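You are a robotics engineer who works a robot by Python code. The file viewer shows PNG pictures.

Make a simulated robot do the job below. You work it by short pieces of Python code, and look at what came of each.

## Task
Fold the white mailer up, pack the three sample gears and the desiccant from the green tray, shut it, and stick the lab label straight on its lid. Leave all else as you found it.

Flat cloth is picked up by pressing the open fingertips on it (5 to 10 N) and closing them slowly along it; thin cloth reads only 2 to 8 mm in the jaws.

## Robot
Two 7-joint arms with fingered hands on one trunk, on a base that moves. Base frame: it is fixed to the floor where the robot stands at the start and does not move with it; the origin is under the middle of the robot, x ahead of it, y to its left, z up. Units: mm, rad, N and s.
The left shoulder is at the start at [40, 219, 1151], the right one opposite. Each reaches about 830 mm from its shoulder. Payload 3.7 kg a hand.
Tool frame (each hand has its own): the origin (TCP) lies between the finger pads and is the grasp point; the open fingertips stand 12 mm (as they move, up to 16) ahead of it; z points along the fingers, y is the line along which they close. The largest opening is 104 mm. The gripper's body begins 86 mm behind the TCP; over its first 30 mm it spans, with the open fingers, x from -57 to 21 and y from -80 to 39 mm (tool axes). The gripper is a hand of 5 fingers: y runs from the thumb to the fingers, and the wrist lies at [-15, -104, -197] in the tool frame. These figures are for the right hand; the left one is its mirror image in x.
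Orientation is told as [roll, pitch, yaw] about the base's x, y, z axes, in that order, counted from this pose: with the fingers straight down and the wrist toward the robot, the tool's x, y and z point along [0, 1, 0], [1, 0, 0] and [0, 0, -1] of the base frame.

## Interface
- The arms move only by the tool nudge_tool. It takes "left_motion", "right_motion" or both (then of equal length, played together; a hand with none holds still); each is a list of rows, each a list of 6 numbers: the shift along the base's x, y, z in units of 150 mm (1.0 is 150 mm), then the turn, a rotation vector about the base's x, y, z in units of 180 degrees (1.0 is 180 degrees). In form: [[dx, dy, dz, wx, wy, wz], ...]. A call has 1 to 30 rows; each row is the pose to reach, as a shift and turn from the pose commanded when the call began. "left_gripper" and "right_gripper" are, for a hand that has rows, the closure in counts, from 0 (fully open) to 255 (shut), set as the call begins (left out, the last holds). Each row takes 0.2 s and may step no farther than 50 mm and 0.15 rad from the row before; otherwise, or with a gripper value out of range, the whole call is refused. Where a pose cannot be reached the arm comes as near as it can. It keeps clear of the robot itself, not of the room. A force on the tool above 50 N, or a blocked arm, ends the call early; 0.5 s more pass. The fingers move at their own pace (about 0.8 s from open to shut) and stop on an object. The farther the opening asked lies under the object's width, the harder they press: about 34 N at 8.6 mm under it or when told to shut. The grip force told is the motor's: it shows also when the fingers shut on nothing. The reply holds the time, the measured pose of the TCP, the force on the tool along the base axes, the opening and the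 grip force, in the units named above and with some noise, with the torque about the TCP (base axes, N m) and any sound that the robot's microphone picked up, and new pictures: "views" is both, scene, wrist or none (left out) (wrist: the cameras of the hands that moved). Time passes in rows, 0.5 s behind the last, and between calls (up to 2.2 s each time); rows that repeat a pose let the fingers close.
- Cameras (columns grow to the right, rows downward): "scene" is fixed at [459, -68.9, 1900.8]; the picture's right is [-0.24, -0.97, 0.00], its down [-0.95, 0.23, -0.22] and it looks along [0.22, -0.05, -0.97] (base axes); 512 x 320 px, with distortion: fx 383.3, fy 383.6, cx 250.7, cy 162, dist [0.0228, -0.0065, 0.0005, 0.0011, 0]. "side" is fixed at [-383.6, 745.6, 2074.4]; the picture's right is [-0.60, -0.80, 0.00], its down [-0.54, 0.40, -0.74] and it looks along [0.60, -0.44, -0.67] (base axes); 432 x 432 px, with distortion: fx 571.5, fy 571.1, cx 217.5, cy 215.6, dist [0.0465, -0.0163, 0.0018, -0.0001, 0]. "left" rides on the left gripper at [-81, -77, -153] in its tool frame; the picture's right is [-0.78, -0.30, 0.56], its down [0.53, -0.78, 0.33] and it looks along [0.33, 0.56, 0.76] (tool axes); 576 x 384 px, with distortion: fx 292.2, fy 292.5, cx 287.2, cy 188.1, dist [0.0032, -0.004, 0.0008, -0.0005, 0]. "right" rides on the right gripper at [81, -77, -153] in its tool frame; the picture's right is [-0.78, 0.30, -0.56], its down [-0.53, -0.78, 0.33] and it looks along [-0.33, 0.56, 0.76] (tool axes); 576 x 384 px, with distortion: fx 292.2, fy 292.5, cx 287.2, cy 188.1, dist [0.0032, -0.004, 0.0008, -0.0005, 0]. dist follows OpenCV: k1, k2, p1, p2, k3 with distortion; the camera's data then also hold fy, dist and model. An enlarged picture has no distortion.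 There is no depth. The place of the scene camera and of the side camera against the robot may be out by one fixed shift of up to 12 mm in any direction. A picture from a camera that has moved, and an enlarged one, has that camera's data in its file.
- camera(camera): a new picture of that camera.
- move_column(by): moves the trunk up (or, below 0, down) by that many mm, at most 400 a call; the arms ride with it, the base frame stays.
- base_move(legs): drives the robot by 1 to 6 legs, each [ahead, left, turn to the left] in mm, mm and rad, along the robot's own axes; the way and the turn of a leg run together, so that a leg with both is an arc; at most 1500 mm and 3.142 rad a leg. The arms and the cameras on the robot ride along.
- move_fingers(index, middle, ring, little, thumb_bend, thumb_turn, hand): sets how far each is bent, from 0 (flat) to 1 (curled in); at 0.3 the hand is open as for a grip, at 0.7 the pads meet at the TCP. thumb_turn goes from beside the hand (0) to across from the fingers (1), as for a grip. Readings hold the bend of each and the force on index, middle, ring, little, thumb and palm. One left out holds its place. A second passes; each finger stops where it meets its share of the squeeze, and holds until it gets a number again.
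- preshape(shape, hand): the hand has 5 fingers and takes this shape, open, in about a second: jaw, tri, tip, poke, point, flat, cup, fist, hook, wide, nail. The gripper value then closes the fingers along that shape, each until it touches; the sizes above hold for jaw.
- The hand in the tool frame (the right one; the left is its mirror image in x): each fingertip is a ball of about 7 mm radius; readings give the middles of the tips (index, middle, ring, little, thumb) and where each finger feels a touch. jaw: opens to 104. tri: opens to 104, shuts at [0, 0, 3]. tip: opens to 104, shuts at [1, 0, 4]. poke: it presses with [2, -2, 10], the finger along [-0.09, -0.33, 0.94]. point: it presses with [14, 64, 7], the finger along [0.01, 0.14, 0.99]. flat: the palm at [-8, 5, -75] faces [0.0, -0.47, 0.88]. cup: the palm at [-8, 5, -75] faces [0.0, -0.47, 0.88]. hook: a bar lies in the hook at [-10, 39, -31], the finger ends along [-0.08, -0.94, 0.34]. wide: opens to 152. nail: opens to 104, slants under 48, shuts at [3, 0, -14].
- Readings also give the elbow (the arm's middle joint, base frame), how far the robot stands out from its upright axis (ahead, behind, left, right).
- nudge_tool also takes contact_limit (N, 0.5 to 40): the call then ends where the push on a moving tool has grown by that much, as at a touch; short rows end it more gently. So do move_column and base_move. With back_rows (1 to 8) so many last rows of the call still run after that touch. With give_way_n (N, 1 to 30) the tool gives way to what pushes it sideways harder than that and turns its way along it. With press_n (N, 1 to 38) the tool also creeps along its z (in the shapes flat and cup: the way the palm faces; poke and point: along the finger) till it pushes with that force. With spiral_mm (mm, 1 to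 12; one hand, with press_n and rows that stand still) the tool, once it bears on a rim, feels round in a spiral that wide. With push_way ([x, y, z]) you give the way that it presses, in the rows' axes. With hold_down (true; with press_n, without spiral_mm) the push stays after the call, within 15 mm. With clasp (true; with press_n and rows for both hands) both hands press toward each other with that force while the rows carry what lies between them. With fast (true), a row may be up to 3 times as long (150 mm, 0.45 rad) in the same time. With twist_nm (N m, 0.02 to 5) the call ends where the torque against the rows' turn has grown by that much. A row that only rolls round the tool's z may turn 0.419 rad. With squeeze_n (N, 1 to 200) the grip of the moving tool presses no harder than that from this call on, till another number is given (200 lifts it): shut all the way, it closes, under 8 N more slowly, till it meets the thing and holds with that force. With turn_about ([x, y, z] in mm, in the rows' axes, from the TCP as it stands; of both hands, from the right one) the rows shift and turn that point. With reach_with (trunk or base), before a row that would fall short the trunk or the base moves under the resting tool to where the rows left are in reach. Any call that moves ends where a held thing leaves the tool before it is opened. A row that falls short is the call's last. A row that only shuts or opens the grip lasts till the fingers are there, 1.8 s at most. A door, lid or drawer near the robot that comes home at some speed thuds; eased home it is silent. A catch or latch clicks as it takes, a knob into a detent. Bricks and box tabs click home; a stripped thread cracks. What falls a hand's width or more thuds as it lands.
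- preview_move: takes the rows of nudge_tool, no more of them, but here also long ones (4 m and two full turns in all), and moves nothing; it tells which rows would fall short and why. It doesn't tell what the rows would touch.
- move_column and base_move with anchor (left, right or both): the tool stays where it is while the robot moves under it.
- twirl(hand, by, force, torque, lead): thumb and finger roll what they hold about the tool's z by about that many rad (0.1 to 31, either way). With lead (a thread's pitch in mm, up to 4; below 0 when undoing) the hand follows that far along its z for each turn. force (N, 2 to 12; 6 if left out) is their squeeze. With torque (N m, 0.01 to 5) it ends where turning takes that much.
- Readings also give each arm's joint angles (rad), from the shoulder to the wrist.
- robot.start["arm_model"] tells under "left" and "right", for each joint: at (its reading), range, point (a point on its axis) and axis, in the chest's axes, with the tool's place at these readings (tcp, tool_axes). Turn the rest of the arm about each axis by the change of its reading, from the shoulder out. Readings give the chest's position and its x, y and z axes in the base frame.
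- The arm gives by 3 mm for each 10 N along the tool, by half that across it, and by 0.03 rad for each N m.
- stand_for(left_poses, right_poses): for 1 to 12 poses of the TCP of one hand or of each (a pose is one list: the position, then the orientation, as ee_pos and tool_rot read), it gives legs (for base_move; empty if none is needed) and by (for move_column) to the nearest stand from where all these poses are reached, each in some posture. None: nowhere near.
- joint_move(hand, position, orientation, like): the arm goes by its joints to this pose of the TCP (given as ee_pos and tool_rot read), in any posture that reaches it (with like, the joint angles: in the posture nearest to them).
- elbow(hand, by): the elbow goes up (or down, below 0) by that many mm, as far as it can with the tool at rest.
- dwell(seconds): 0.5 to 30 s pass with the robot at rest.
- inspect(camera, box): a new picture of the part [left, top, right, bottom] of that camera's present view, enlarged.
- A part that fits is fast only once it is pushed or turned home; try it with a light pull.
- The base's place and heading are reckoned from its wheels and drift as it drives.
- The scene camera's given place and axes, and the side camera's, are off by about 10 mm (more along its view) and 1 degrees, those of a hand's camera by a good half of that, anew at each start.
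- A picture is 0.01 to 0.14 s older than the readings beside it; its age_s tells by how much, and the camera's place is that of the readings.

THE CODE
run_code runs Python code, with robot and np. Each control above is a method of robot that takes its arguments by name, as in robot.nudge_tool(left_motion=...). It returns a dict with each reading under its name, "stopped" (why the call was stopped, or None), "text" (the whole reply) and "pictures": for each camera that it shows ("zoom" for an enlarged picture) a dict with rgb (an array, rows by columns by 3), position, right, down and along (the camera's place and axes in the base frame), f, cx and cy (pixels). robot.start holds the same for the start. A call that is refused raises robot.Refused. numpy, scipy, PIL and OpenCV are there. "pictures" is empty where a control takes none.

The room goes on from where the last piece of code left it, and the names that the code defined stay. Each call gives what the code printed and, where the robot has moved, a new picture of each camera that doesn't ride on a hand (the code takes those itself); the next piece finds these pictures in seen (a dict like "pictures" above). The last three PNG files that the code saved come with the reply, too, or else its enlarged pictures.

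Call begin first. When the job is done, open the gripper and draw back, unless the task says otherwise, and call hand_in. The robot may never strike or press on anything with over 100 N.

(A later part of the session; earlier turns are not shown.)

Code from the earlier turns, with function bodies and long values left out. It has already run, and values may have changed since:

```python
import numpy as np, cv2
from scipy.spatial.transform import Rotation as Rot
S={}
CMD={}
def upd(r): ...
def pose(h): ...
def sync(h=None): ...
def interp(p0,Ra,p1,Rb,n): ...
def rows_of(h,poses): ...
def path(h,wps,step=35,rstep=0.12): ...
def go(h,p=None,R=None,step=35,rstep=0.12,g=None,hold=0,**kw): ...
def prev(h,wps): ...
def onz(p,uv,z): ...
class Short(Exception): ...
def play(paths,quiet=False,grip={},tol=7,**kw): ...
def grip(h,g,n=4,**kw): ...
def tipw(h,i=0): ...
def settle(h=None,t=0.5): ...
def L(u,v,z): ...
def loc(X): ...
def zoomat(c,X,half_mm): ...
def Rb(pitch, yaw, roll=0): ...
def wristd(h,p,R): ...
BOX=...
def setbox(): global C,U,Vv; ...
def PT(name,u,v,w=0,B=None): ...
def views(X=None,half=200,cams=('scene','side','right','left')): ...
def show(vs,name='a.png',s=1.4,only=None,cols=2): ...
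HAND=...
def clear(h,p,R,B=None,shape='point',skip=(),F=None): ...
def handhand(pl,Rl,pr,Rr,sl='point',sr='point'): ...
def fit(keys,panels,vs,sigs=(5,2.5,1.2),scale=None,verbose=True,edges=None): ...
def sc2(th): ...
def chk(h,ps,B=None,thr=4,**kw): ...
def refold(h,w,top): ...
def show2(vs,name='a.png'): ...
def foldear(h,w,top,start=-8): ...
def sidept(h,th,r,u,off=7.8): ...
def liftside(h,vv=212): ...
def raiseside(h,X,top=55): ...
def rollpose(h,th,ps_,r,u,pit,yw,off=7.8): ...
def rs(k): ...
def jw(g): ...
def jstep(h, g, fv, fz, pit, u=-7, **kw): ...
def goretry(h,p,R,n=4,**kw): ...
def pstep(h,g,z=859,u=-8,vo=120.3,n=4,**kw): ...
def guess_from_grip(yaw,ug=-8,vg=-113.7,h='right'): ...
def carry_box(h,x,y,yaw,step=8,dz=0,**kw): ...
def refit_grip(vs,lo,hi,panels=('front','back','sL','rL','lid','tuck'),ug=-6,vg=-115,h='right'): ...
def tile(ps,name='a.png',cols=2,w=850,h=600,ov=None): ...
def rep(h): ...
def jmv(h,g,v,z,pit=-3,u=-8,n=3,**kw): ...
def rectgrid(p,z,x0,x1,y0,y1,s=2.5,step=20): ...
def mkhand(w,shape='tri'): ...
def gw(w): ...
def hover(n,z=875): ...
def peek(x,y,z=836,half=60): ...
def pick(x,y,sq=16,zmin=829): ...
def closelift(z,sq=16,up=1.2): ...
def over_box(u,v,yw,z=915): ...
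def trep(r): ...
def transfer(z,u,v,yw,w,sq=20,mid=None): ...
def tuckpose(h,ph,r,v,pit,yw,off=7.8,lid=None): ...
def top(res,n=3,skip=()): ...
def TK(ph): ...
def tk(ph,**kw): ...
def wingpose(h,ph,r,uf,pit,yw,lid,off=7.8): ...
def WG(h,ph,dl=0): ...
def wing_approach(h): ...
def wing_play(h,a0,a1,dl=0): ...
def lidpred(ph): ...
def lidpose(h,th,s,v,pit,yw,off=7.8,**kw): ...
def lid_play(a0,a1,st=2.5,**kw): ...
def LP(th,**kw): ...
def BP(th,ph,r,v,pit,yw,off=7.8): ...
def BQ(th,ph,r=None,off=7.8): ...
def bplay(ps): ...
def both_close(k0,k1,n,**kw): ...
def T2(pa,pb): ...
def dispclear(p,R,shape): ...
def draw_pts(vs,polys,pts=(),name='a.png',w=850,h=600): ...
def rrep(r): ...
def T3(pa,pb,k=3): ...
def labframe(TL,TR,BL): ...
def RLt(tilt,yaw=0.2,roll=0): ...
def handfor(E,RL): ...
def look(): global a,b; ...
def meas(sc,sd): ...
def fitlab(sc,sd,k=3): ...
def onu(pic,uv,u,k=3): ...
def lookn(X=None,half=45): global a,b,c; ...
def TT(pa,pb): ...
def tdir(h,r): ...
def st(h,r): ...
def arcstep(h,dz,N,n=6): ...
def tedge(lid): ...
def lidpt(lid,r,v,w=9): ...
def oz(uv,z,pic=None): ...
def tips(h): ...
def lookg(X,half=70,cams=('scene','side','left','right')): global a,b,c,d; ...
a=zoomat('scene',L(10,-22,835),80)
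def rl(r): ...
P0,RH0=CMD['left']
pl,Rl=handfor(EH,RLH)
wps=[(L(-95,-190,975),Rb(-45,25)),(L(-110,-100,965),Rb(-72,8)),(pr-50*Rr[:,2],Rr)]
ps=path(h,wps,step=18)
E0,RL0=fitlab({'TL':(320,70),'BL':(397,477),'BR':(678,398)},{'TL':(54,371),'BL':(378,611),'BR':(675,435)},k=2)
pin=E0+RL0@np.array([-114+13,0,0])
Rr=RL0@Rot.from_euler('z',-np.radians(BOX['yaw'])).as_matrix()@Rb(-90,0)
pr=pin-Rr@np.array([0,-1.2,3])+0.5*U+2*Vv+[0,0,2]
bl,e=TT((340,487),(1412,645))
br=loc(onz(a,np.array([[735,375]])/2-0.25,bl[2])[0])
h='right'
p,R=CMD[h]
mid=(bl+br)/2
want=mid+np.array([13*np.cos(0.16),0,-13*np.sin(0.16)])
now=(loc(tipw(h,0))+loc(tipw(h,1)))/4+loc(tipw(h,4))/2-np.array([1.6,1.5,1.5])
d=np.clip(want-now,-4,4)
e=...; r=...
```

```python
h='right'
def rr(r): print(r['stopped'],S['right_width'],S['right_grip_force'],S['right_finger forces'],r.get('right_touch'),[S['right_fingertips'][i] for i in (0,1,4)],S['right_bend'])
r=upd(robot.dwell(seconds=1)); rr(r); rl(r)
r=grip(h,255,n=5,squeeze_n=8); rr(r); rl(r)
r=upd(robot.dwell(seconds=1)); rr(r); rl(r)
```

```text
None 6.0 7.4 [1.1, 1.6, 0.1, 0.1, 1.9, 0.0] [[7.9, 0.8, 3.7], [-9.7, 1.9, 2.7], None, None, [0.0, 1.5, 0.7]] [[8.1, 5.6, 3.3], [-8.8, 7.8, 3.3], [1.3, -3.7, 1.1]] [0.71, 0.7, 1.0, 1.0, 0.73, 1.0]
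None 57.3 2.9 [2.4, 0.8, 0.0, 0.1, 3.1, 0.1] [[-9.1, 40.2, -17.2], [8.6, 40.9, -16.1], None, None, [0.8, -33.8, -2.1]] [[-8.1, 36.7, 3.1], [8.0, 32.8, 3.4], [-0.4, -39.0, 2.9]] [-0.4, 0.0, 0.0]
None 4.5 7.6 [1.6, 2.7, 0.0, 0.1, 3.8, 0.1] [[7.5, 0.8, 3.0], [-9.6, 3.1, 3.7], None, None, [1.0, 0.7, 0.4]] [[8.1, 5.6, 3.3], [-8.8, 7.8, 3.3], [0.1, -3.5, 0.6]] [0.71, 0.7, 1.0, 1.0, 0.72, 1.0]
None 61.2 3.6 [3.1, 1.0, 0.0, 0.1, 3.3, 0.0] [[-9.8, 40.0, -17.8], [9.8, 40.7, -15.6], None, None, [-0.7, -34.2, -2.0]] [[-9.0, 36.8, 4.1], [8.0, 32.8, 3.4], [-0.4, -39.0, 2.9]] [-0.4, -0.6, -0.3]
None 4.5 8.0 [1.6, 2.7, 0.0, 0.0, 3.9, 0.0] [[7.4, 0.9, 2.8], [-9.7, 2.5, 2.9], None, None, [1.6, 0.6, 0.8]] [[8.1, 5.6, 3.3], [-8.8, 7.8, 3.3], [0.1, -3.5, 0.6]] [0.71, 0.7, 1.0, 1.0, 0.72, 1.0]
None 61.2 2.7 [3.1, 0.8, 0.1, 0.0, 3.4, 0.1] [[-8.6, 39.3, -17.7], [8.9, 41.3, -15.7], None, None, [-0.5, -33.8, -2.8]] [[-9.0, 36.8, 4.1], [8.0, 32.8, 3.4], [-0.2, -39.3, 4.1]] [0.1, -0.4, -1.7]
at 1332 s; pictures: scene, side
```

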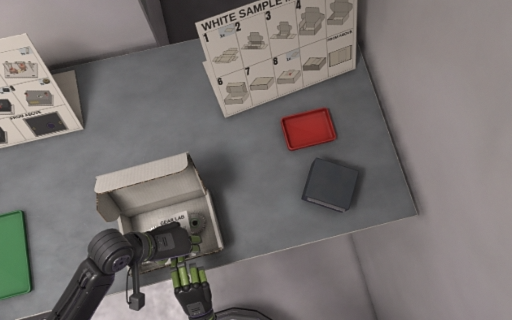

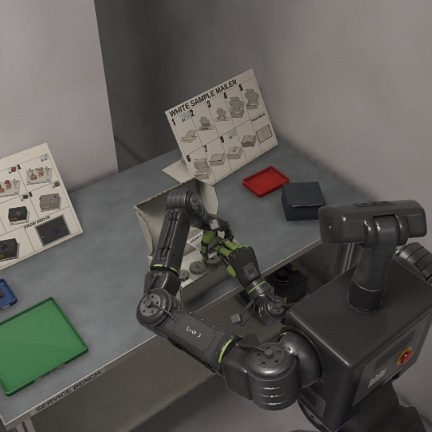

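```python
h='right'
r=grip(h,255,n=4,squeeze_n=9.5); rr(r)
try: r=grip('left',gw(92),n=4)
except Short as e: print(e)
rr(r); rl(r)
r=upd(robot.dwell(seconds=1)); rr(r)
lookg(L(-25,-20,940),85)
```

```text
None 3.9 9.7 [2.6, 3.1, 0.0, 0.0, 5.1, 0.0] [[7.8, 0.6, 3.3], [-9.4, 1.4, 3.4], None, None, [1.4, 1.7, 1.2]] [[9.1, 6.4, 3.4], [-8.8, 7.8, 3.3], [0.1, -3.5, 0.6]] [0.71, 0.7, 1.0, 1.0, 0.72, 1.0]
None 3.9 10.0 [2.7, 2.6, 0.1, 0.0, 5.4, 0.0] [[8.0, 0.4, 2.0], [-9.0, 2.4, 1.6], None, None, [-0.3, 1.2, 1.5]] [[9.1, 6.4, 3.4], [-8.6, 6.5, 2.4], [0.1, -3.5, 0.6]] [0.71, 0.7, 1.0, 1.0, 0.72, 1.0]
None 90.5 0.0 [0.0, 0.0, 0.0, 0.0, 0.1, 0.0] None [[-9.8, 53.1, 3.5], [9.5, 53.0, 4.4], [0.0, -53.7, 2.6]] [-0.4, 0.7, -0.5]
None 4.1 9.3 [3.0, 2.5, 0.0, 0.0, 5.5, 0.1] [[7.5, 0.9, 1.6], [-9.1, 0.8, 1.7], None, None, [0.9, 0.7, 1.3]] [[9.5, 4.8, 3.1], [-8.6, 6.5, 2.4], [1.0, -3.6, 1.6]] [0.71, 0.7, 1.0, 1.0, 0.72, 1.0]
at 1336 s; pictures: scene, side, a.png
```

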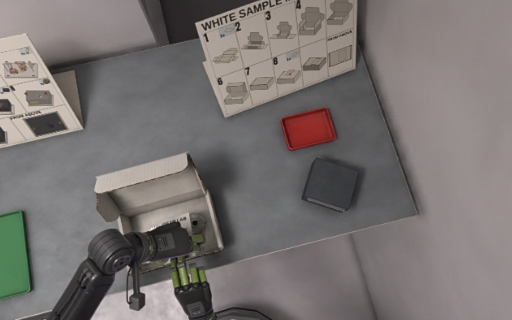

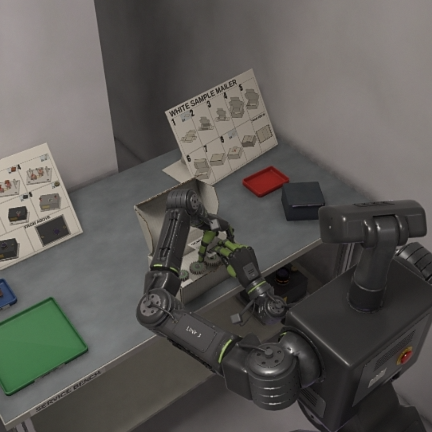

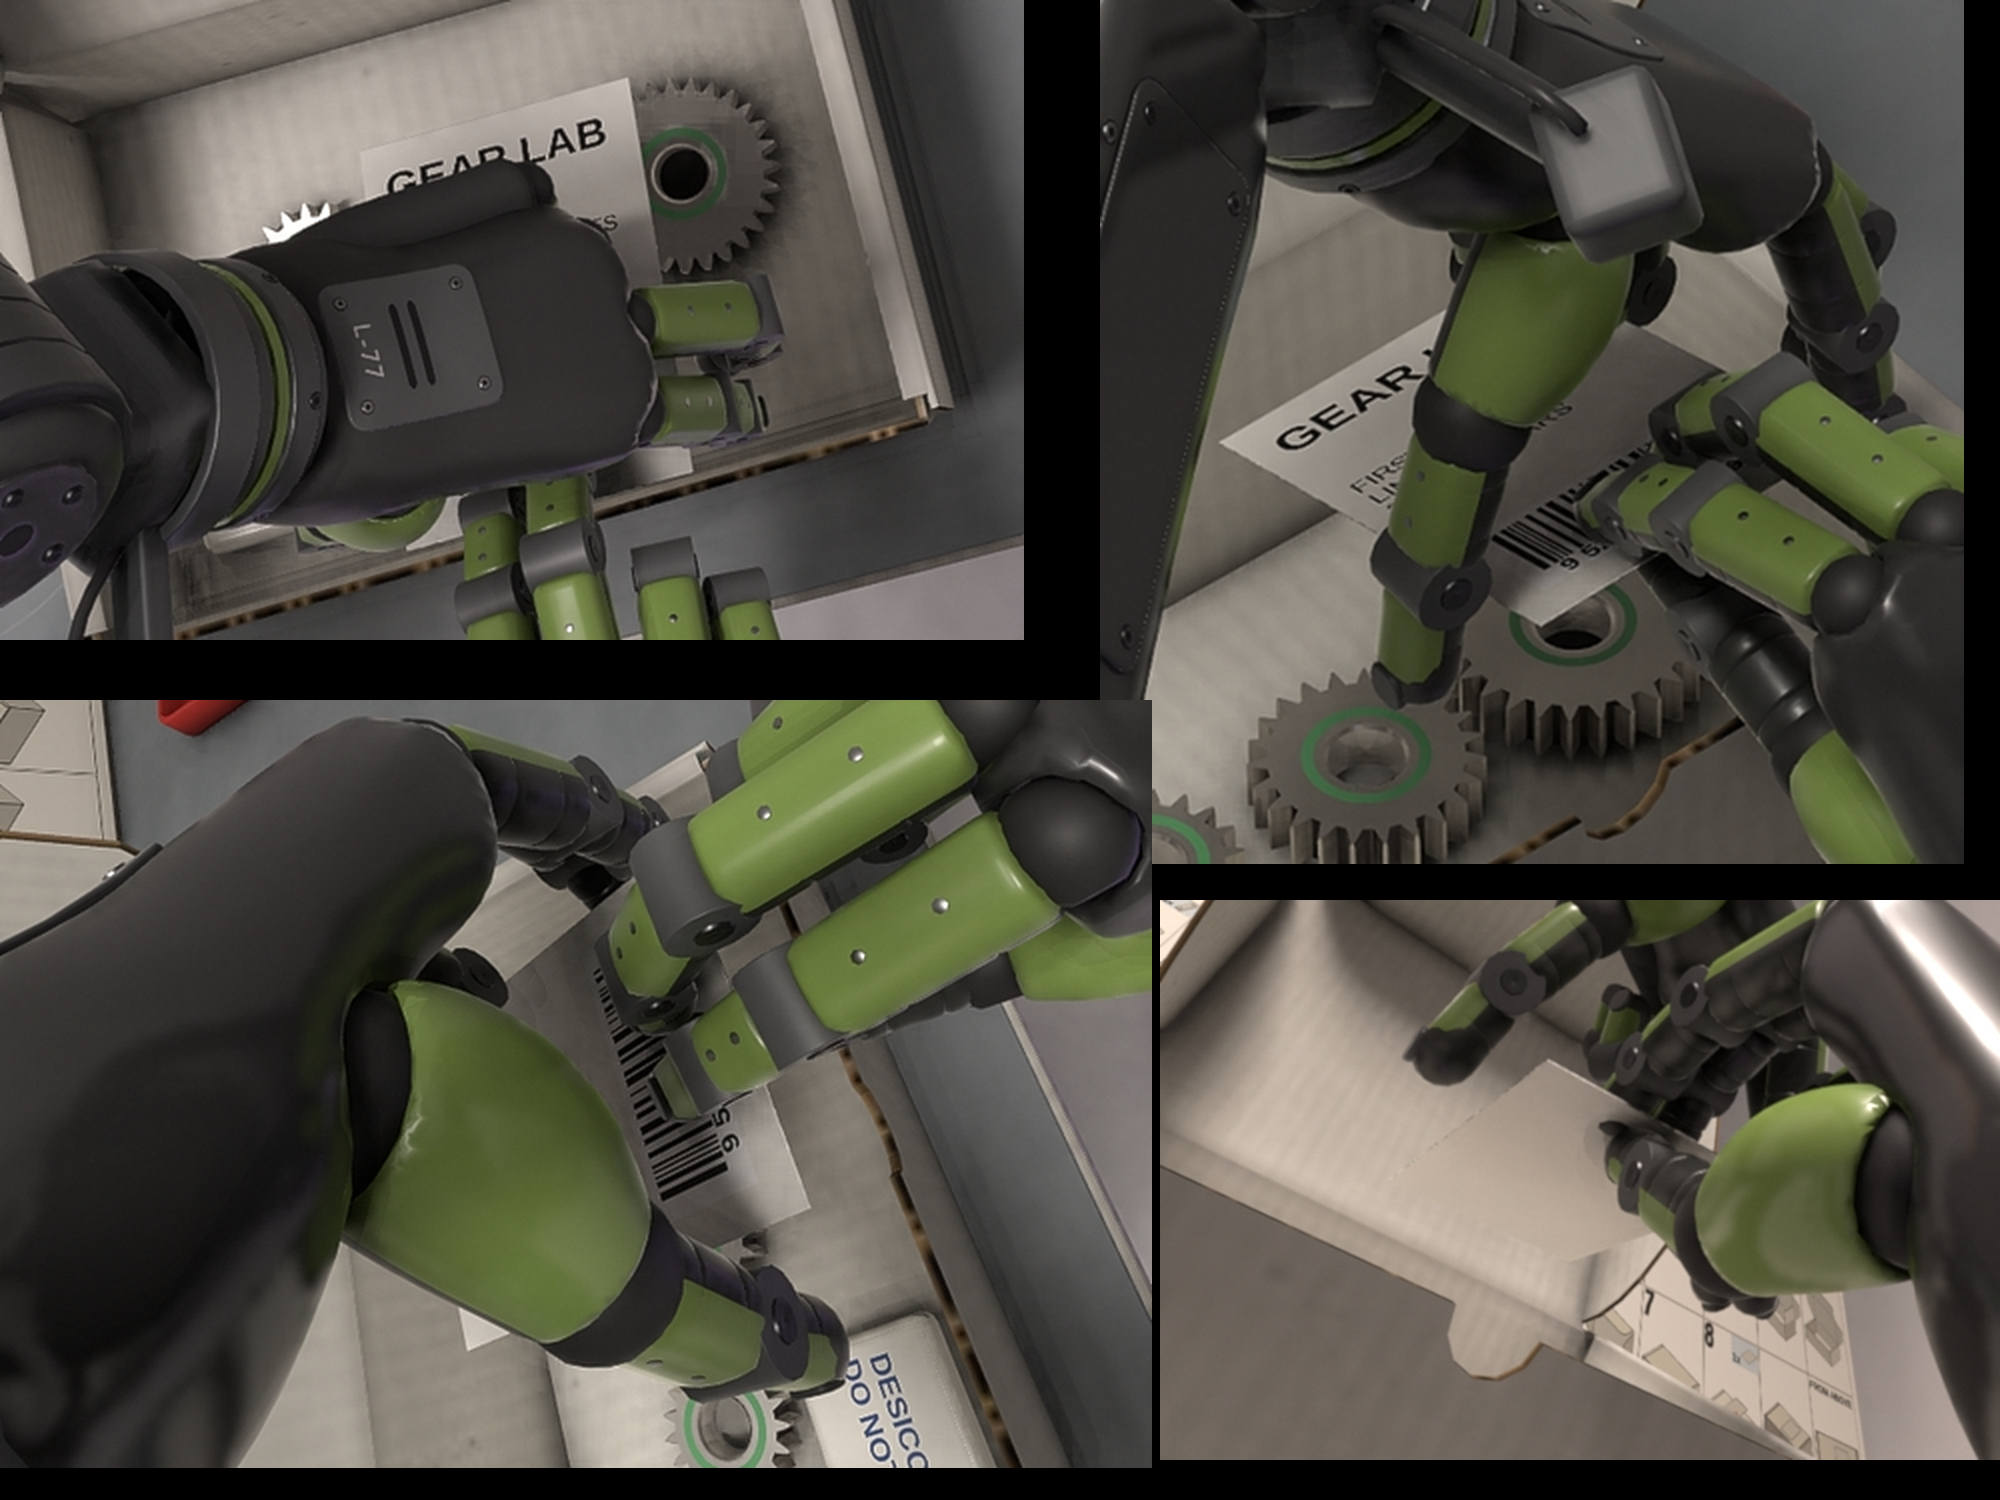

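```python
h='left'; p,R=CMD[h]; HAND['r0']=dict(HAND[mkhand(0)])
ps=path(h,[(p+[0,0,85],R),(L(-70,170,1030),Rb(0,-80))],step=12)
print(min(handhand(*x,*pose('right'),sl=mkhand(91),sr='r0') for x in ps)); chk(h,ps,shape=mkhand(91),thr=8)
r=play({h:ps},quiet=True); rr(r)
lookg(L(-10,-10,915),120)
```

```text
(22, 'idx3', 'idx1')
 path check left clear
None 0.9 8.9 [3.5, 3.0, 0.1, 0.0, 6.5, 0.0] [[8.0, 1.9, 2.9], [-7.9, 1.3, 1.8], None, None, [0.7, 0.4, 1.9]] [[7.8, 6.4, 3.4], [-8.2, 7.2, 3.0], [0.7, -2.3, 2.1]] [0.71, 0.7, 1.0, 1.0, 0.72, 1.0]
at 1342 s; pictures: scene, side, a.png
```

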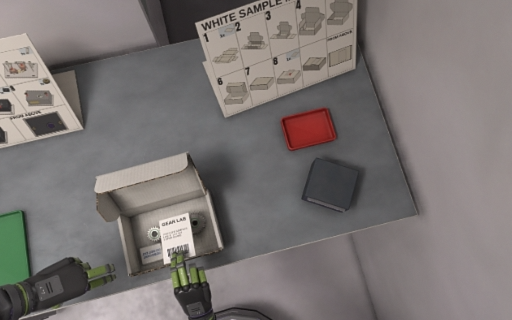

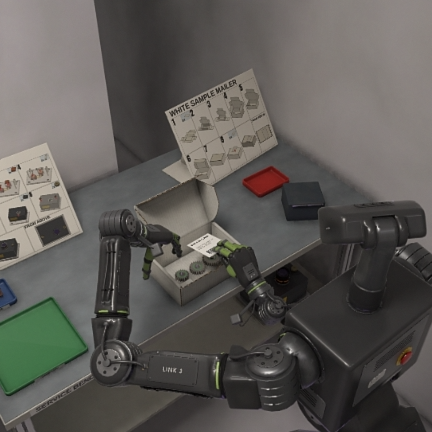

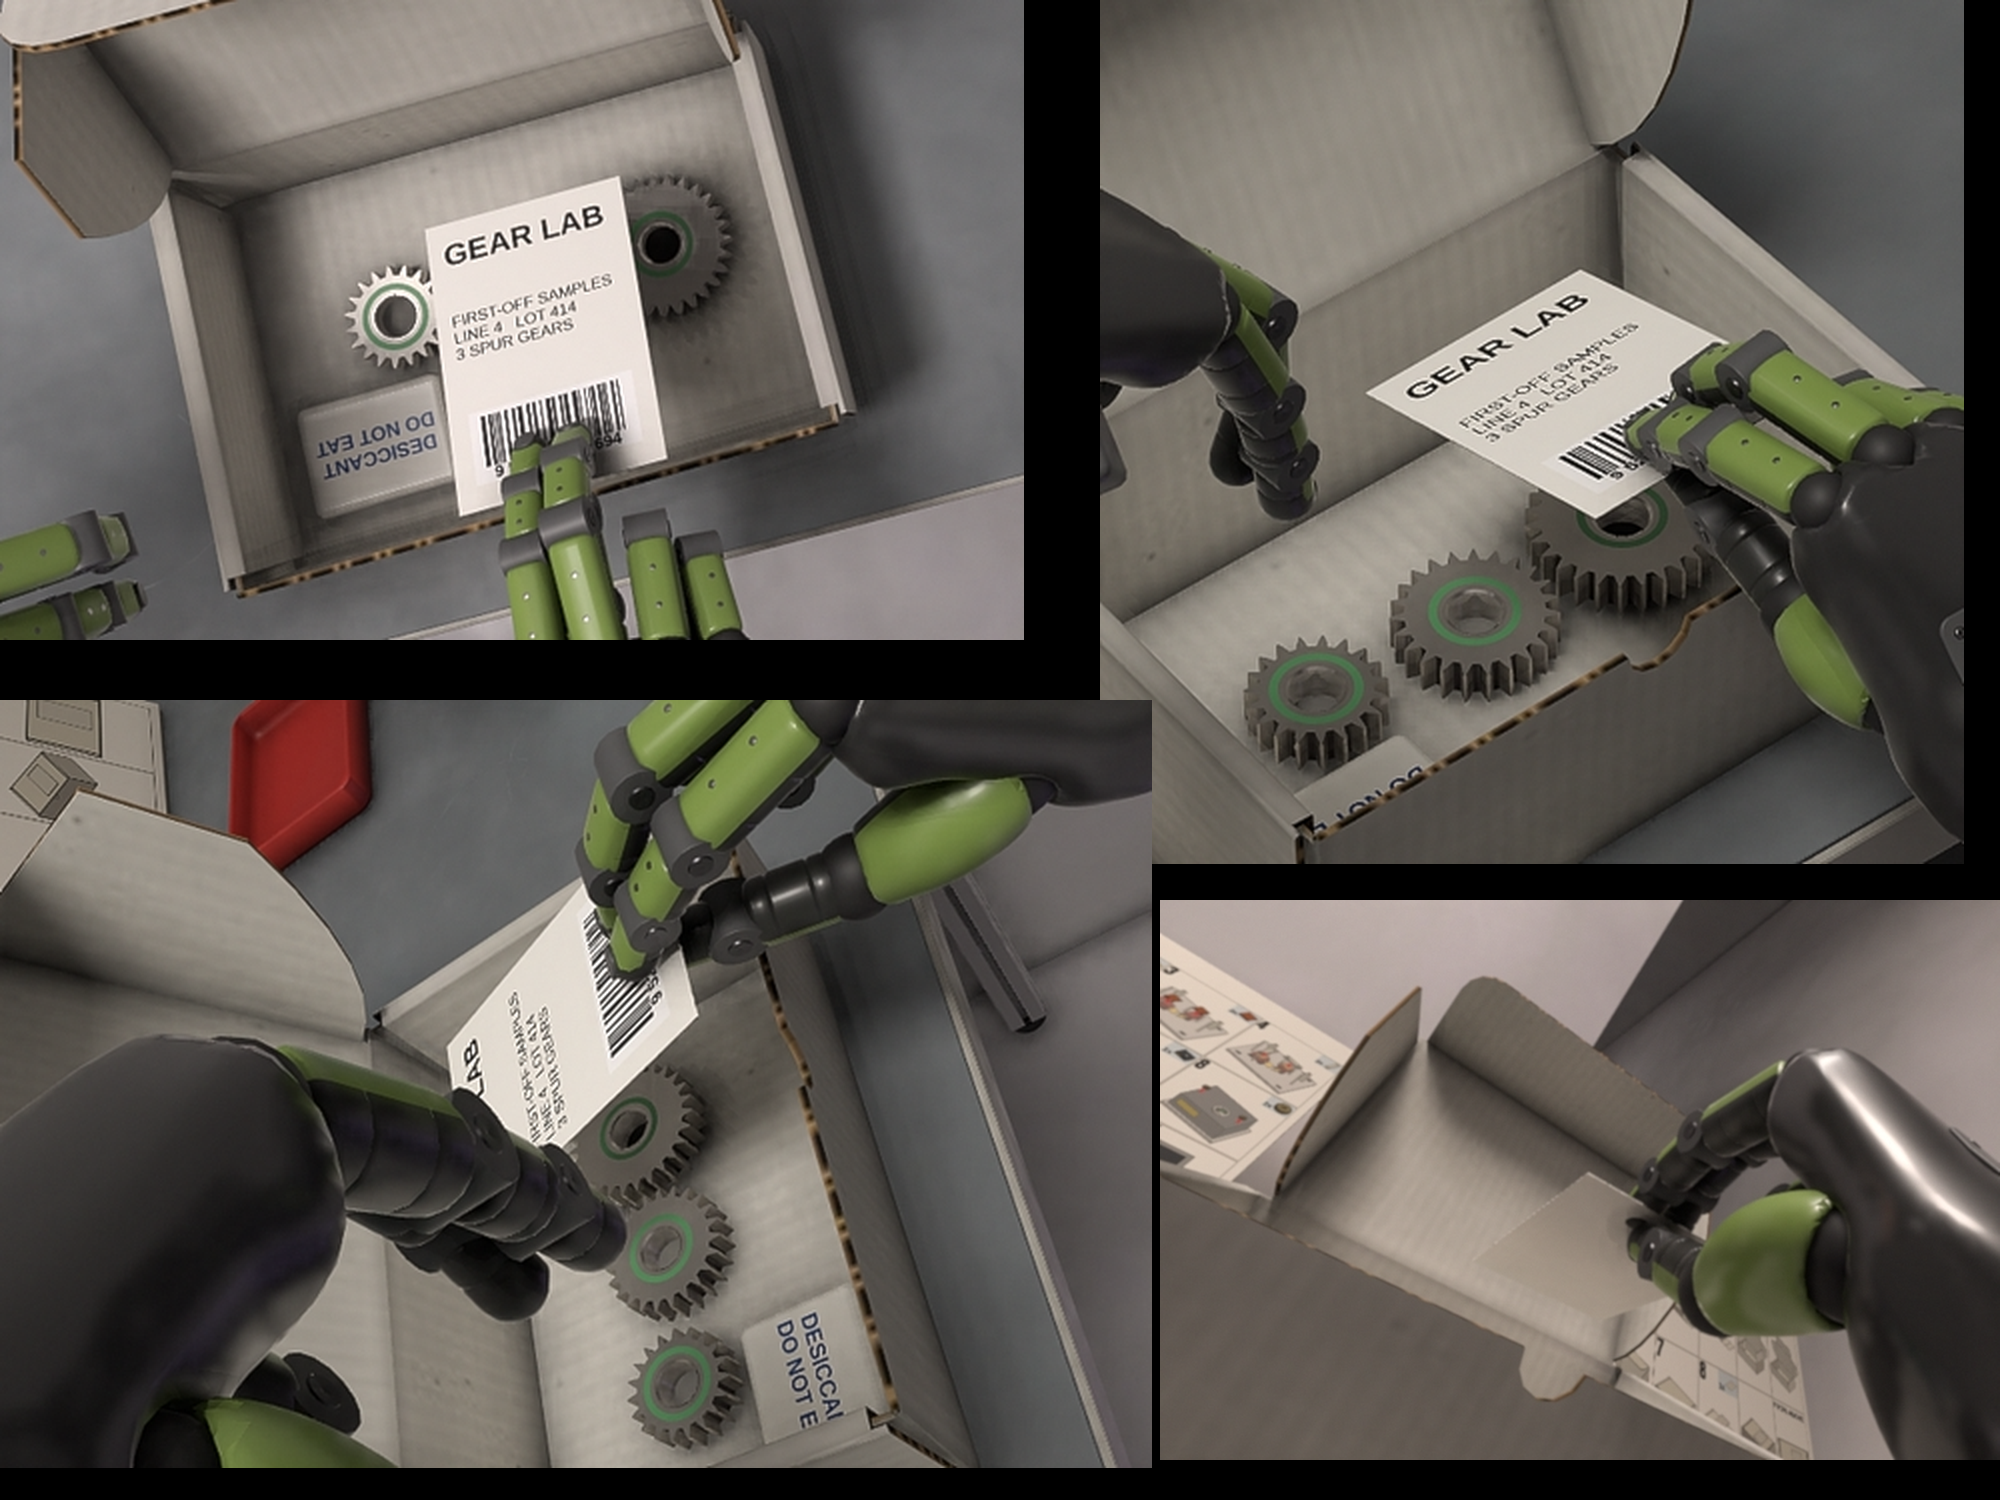

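```python
h='right'; p,R=CMD[h]
ps=path(h,[(L(-70,-20,975),Rb(-86,0)),(L(-70,-215,975),Rb(-86,0)),(L(-60,-225,915),Rb(-86,0))],step=12,rstep=0.03); print([int(wristd(h,*x)) for x in ps][::4])
r=play({h:ps},quiet=True); rr(r)
h='left'; upd(robot.preshape(shape='jaw',hand=h)); settle(h); print(S['left_fingertips'])
def mkjaw(w):
    H=dict(HAND[mkhand(w)]); y=w/2+7
    for k in ('rng1','rng2','lit1','lit2'): H.pop(k)
    for n,x0,x1,dz in (('idx',12,6,0),('mid',-8,-11,0),('rng',-26,-28,-4),('lit',-46,-43,-20)):
        pip=((x0+x1)/2,34+0.34*y,-36+dz/2); dip=(x1,10+0.88*y,-11+dz)
        H[n+'1']=((x0,28,-83),pip,9); H[n+'2']=(pip,dip,8.5); H[n+'3']=(dip,(x1,y,4+dz),7)
    HAND['tmpj']=H; return 'tmpj'
VJ=30
def JP(lid,s,pit,w,off=8.5,yw=0,**kw):
    B=dict(BOX,lid=lid,**kw); X=PT('lid',155.3+s,VJ,-off,B); R=Rb(pit,yw); return X-R@np.array([0,w/2+7,3.5]),R,B
tipsk=[(f+'3','lid') for f in ('idx','mid','rng')]
for lid,back in ((-20,83.4),(-10,86),(0,89),(15,89),(30,89),(45,89)):
    best=[]
    for s_ in (125,132,140,145):
        for pit in (-10,0,10,20,30):
            p,R,B=JP(lid,s_,pit,104,back=back); wd=wristd(h,p,R)
            if wd<595: best.append((top(clear(h,p,R,B,shape=mkjaw(104)),1,skip=tipsk)[0],s_,pit,int(wd)))
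    print(lid,sorted(best,reverse=True)[:6])
```

```text
[395, 396, 378, 364, 356, 354, 380]
None 0.5 9.4 [3.6, 3.2, 0.1, 0.1, 6.9, 0.1] [[9.1, 1.8, 1.7], [-9.4, 1.6, 3.2], None, None, [1.3, 0.5, 1.7]] [[8.6, 5.6, 3.3], [-8.9, 7.4, 2.2], [1.0, -3.8, 1.6]] [0.71, 0.7, 1.0, 1.0, 0.72, 1.0]
[[-5.7, 57.6, 3.6], [10.9, 57.6, 4.4], [28.4, 59.5, 0.2], [42.9, 57.0, -19.1], [-0.3, -59.5, 1.4]]
-20 [((-1, 'rng3', 'tuck'), 145, 0, 560), ((-2, 'rng3', 'tuck'), 145, -10, 525), ((-3, 'mid2', 'lid'), 140, 0, 557), ((-5, 'mid2', 'lid'), 140, -10, 523), ((-5, 'mid2', 'lid'), 132, 10, 592), ((-8, 'mid2', 'lid'), 125, 10, 588)]
-10 [((2, 'rng3', 'tuck'), 140, 10, 570), ((1, 'rng3', 'tuck'), 145, 10, 572), ((1, 'rng3', 'tuck'), 145, 0, 532), ((0, 'rng3', 'tuck'), 145, -10, 497), ((0, 'mid2', 'lid'), 140, 0, 530), ((0, 'mid2', 'lid'), 132, 10, 566)]
0 [((7, 'mid2', 'lid'), 132, 20, 579), ((7, 'mid2', 'lid'), 125, 20, 577), ((4, 'rng3', 'tuck'), 140, 20, 581), ((4, 'mid2', 'lid'), 132, 10, 537), ((3, 'rng3', 'tuck'), 140, 10, 539), ((3, 'mid2', 'lid'), 125, 10, 535)]
15 [((11, 'rng3', 'tuck'), 132, 30, 589), ((11, 'mid2', 'lid'), 125, 30, 589), ((10, 'mid2', 'lid'), 132, 20, 547), ((10, 'mid2', 'lid'), 125, 20, 547), ((8, 'idx2', 'lid'), 132, 10, 505), ((8, 'idx2', 'lid'), 125, 10, 505)]
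30 [((13, 'idx2', 'lid'), 125, 30, 558), ((12, 'mid3', 'tuck'), 132, 30, 557), ((12, 'mid2', 'lid'), 125, 20, 516), ((11, 'rng3', 'tuck'), 132, 20, 514), ((11, 'mid2', 'lid'), 125, 10, 475), ((10, 'rng3', 'tuck'), 132, 10, 473)]
45 [((14, 'mid2', 'lid'), 125, 30, 529), ((14, 'mid2', 'lid'), 125, 20, 487), ((13, 'idx2', 'lid'), 125, 10, 446), ((11, 'rng3', 'tuck'), 132, 10, 443), ((11, 'rng3', 'tuck'), 132, 0, 405), ((11, 'mid2', 'lid'), 125, 0, 409)]
at 1350 s; pictures: scene, side
```

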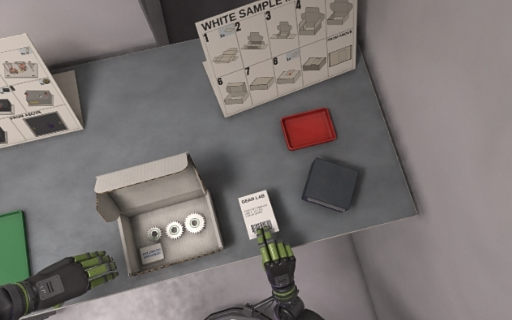

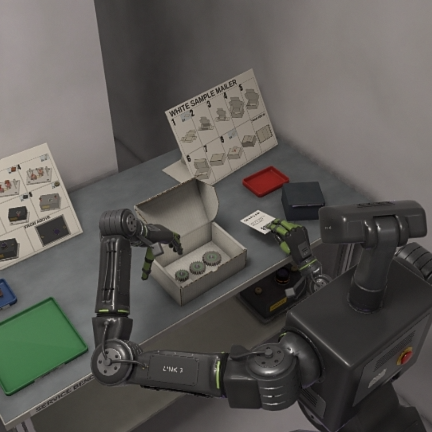

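```python
h='left'
vs=views(L(40,0,930),190,cams=('scene','side')); fit(['lid','tuck','wL','wR','back'],['lid','tuck','wL','wR'],vs,sigs=(2.5,1.2))
KEY=np.array([(-20,137,5,83.4),(-10,135,8,86),(0,132,12,88),(15,128,14,89),(30,125,10,89),(45,122,3,89),(52,120,0,89)])
def KP(lid,w=104,off=8.5): 
    s_,pit,back=[np.interp(lid,KEY[:,0],KEY[:,i]) for i in (1,2,3)]; return JP(lid,s_,pit,w,off=off,back=back)
p0_,R0_,B=KP(-20); pin_=p0_+20*U
wps=[(L(-20,150,1100),Rb(0,-45)),(pin_+[0,0,85]-20*U+30*Vv,Rb(-5,-10)),(pin_+[0,0,45],R0_),(pin_,R0_)]
ps=path(h,wps,step=25); chk(h,ps,shape=mkjaw(104),thr=4); print([int(wristd(h,*x)) for x in ps])
prev(h,wps+[KP(l)[:2] for l in (-20,-10,0,15,30,45,52)]);
```

```text
{'lid': -20.2, 'tuck': 72.1, 'wL': 79.2, 'wR': 81.4, 'back': 83.6} score 1539
 path check left clear
[464, 464, 465, 467, 469, 473, 481, 491, 502, 516, 531, 548, 566, 584, 602, 597, 593]
every row is in reach
left fingertips at the last pose, as now bent (base frame): [[550.0, 134.0, 982.0], [549.0, 151.0, 981.0], [550.0, 168.0, 985.0], [547.0, 183.0, 1004.0], [433.0, 134.0, 982.0]]
at 1353 s; pictures: scene, side, 1815_zoom.png, 1816_zoom.png
```

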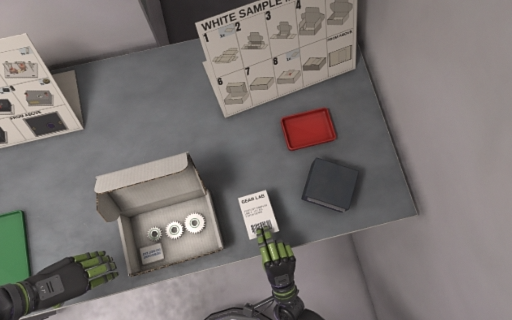

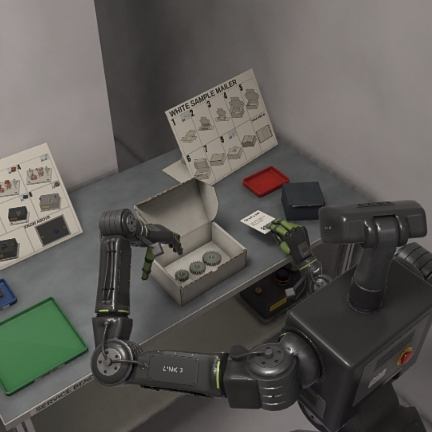

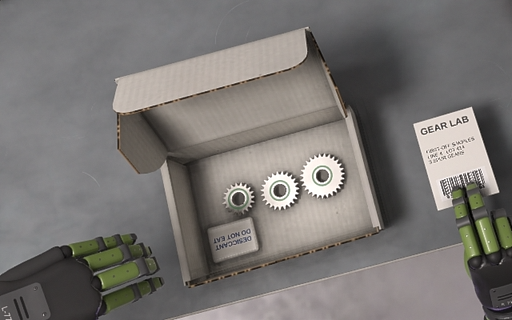

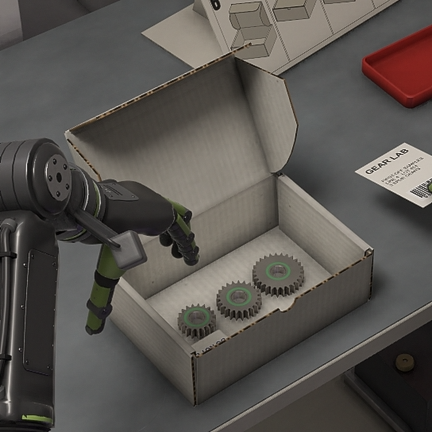

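```python
h='left'
r=play({h:ps},quiet=True,grip={h:0},squeeze_n=20); rl(r)
def lj(r): F=np.array(r.get('left_mean force',S['left_ft_force'])); print(r['stopped'],'F',np.array([F@U,F@Vv,F[2]]).round(1),S['left_finger forces'],'w',S['left_width'],'idx',loc(tipw('left',0)).round(1),'th',loc(tipw('left',4)).round(1),'| right',S['right_finger forces'][4],r.get('heard') or '')
def kplay(a0,a1,st_=2,**kw):
    q=[KP(l)[:2] for l in np.linspace(a0,a1,int(abs(a1-a0)/st_)+1)]
    r=play({h:interp(*CMD[h],*q[0],4)+q[1:]},tol=10,quiet=True,**kw); lj(r); return r
r=kplay(-20,-2,contact_limit=6)
if not r['stopped']: r=kplay(0,16,contact_limit=6)
BOX.update(lid=16,back=88)
vs=views(L(20,0,940),170,cams=('scene','side','left')); fit(['lid','back','wL','wR'],['lid','wL','wR'],vs[:2]); 
tile([zoomat('side',L(50,108,920),80),zoomat('side',L(50,-108,920),80),vs[0],vs[2]])
```

```text
None 96.0 0.0 [0.1, 0.0, 0.0, 0.1, 0.1, 0.1] None [[-5.8, 58.1, 2.0], [10.4, 58.6, 3.4], [-0.3, -59.5, 1.4]] [0.6, 0.2, 0.4]
None F [ 0.8 -0.2 -0.1] [0.5, 0.0, 0.1, 0.0, 0.0, 0.0] w 94.9 idx [  90.    23.5 1030.5] th [ -17.    29.4 1054.4] | right 7.1 
None F [ 0.9 -0.1  1.2] [1.4, 0.0, 0.0, 0.0, 0.0, 0.1] w 95.9 idx [  46.6   24.6 1026.4] th [ -58.8   30.1 1055.9] | right 7.1 
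{'lid': 24.5, 'back': 85.5, 'wL': 80.8, 'wR': 78.6} score 536
at 1368 s; pictures: scene, side, a.png
```

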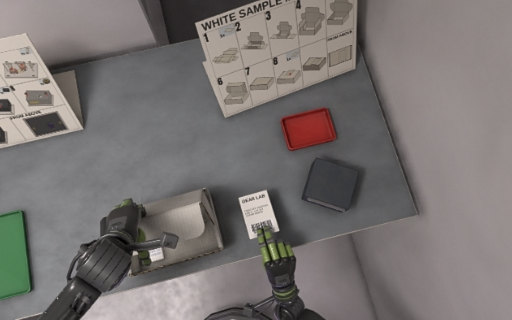

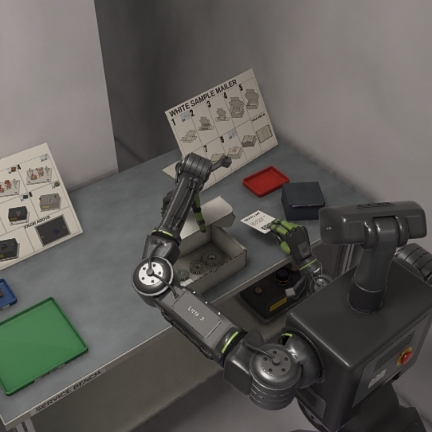

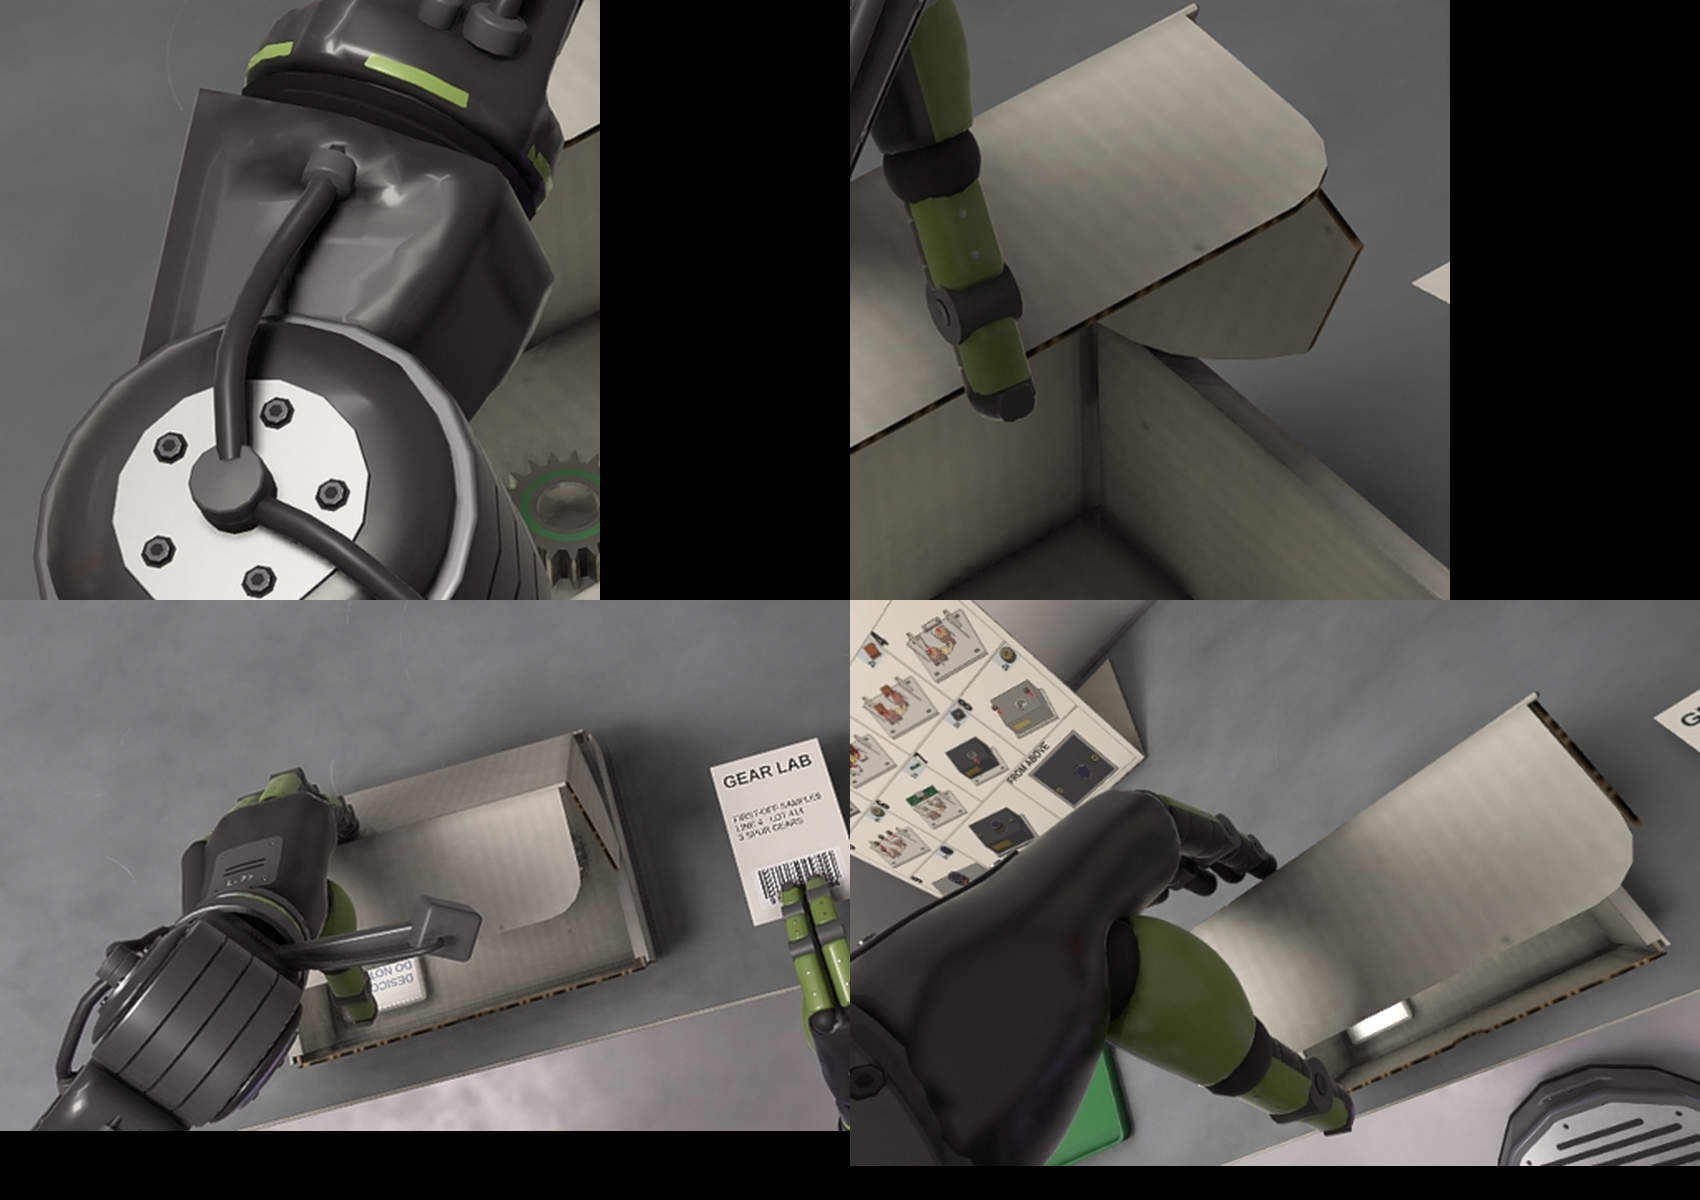

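```python
h='left'
for a0,a1 in ((17,24),(25,32),(33,40),(41,48)):
    r=kplay(a0,a1,st_=1.2,contact_limit=3)
    if r['stopped'] or max(S['left_finger forces'])>4: break
BOX.update(lid=a1+5,back=86,wL=86,wR=86)
vs=views(L(0,0,930),170); fit(['lid','back','tuck'],['lid','tuck','wR'],[vs[0],vs[1],vs[3]]); show(vs)
```

```text
stopped in row 7 (left hand): the force on the tool changed by as much as was asked; the commanded pose now lies on the row's line, as far along as the tool got F [ 2.6 -0.4  1.5] [2.4, 0.1, 0.1, 0.0, 0.1, 0.0] w 100.0 idx [  43.8   24.4 1026.3] th [ -63.5   28.9 1052.3] | right 7.1 
{'lid': 37.4, 'back': 83.8, 'tuck': 72.3} score 514
at 1370 s; pictures: scene, side, a.png
```

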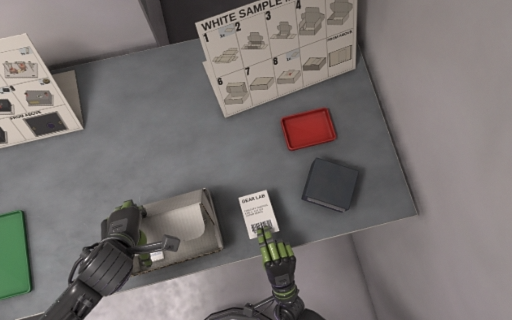

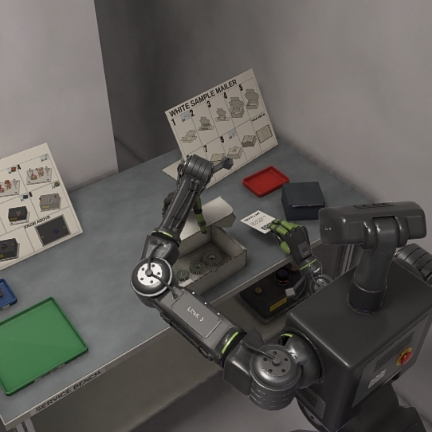

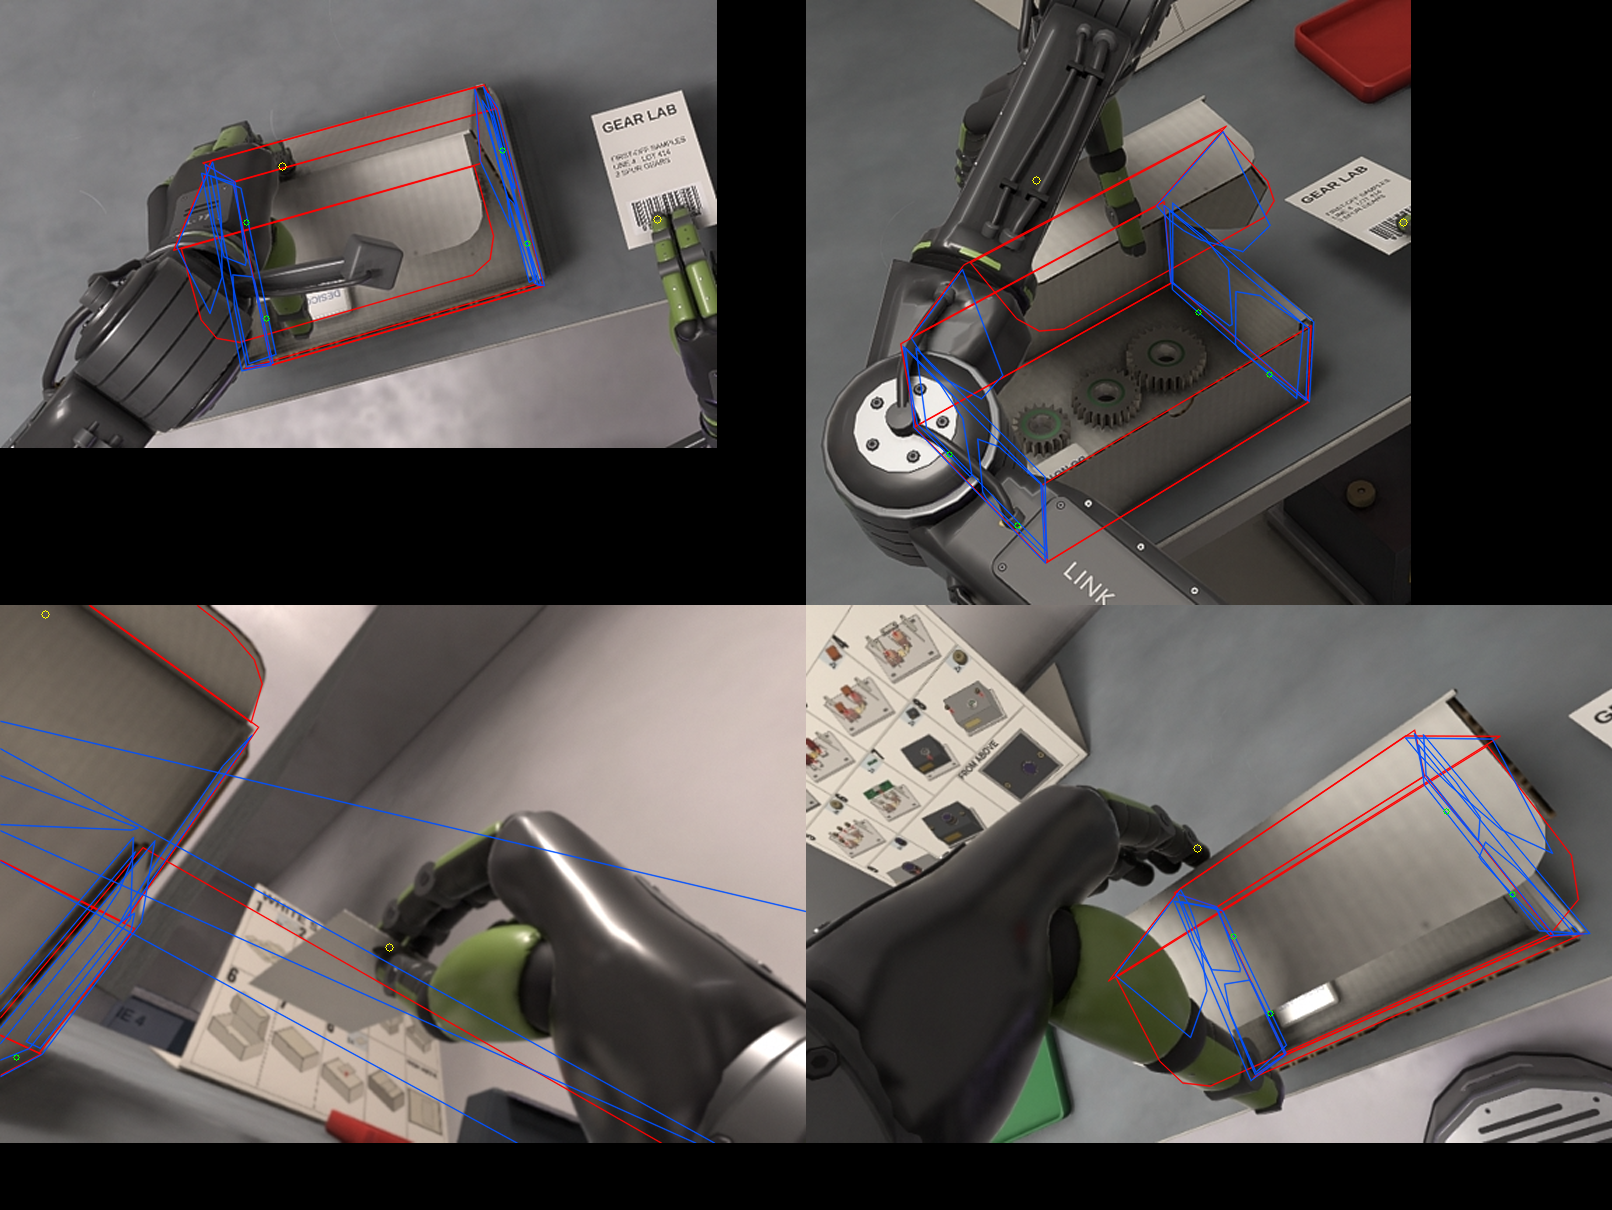

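```python
BOX.update(lid=25,back=85.5,tuck=72,wL=80,wR=80)
fit(['x','y','yaw'],['front','sR'],vs[:2],sigs=(2,1.2))
fit(['lid','back','tuck','wR'],['lid','tuck','wR'],[vs[0],vs[1]],sigs=(2.5,1.2))
z=[zoomat('side',L(70,-110,900),35),zoomat('scene',L(65,-110,905),35),zoomat('side',L(70,110,900),50),zoomat('scene',L(65,110,905),50)]
tile(z,w=900,h=700)
```

```text
{'x': 562.0, 'y': 112.4, 'yaw': 2.8} score 380
{'lid': 25.4, 'back': 85.7, 'tuck': 70.5, 'wR': 76.1} score 748
at 1370 s; pictures: a.png
```

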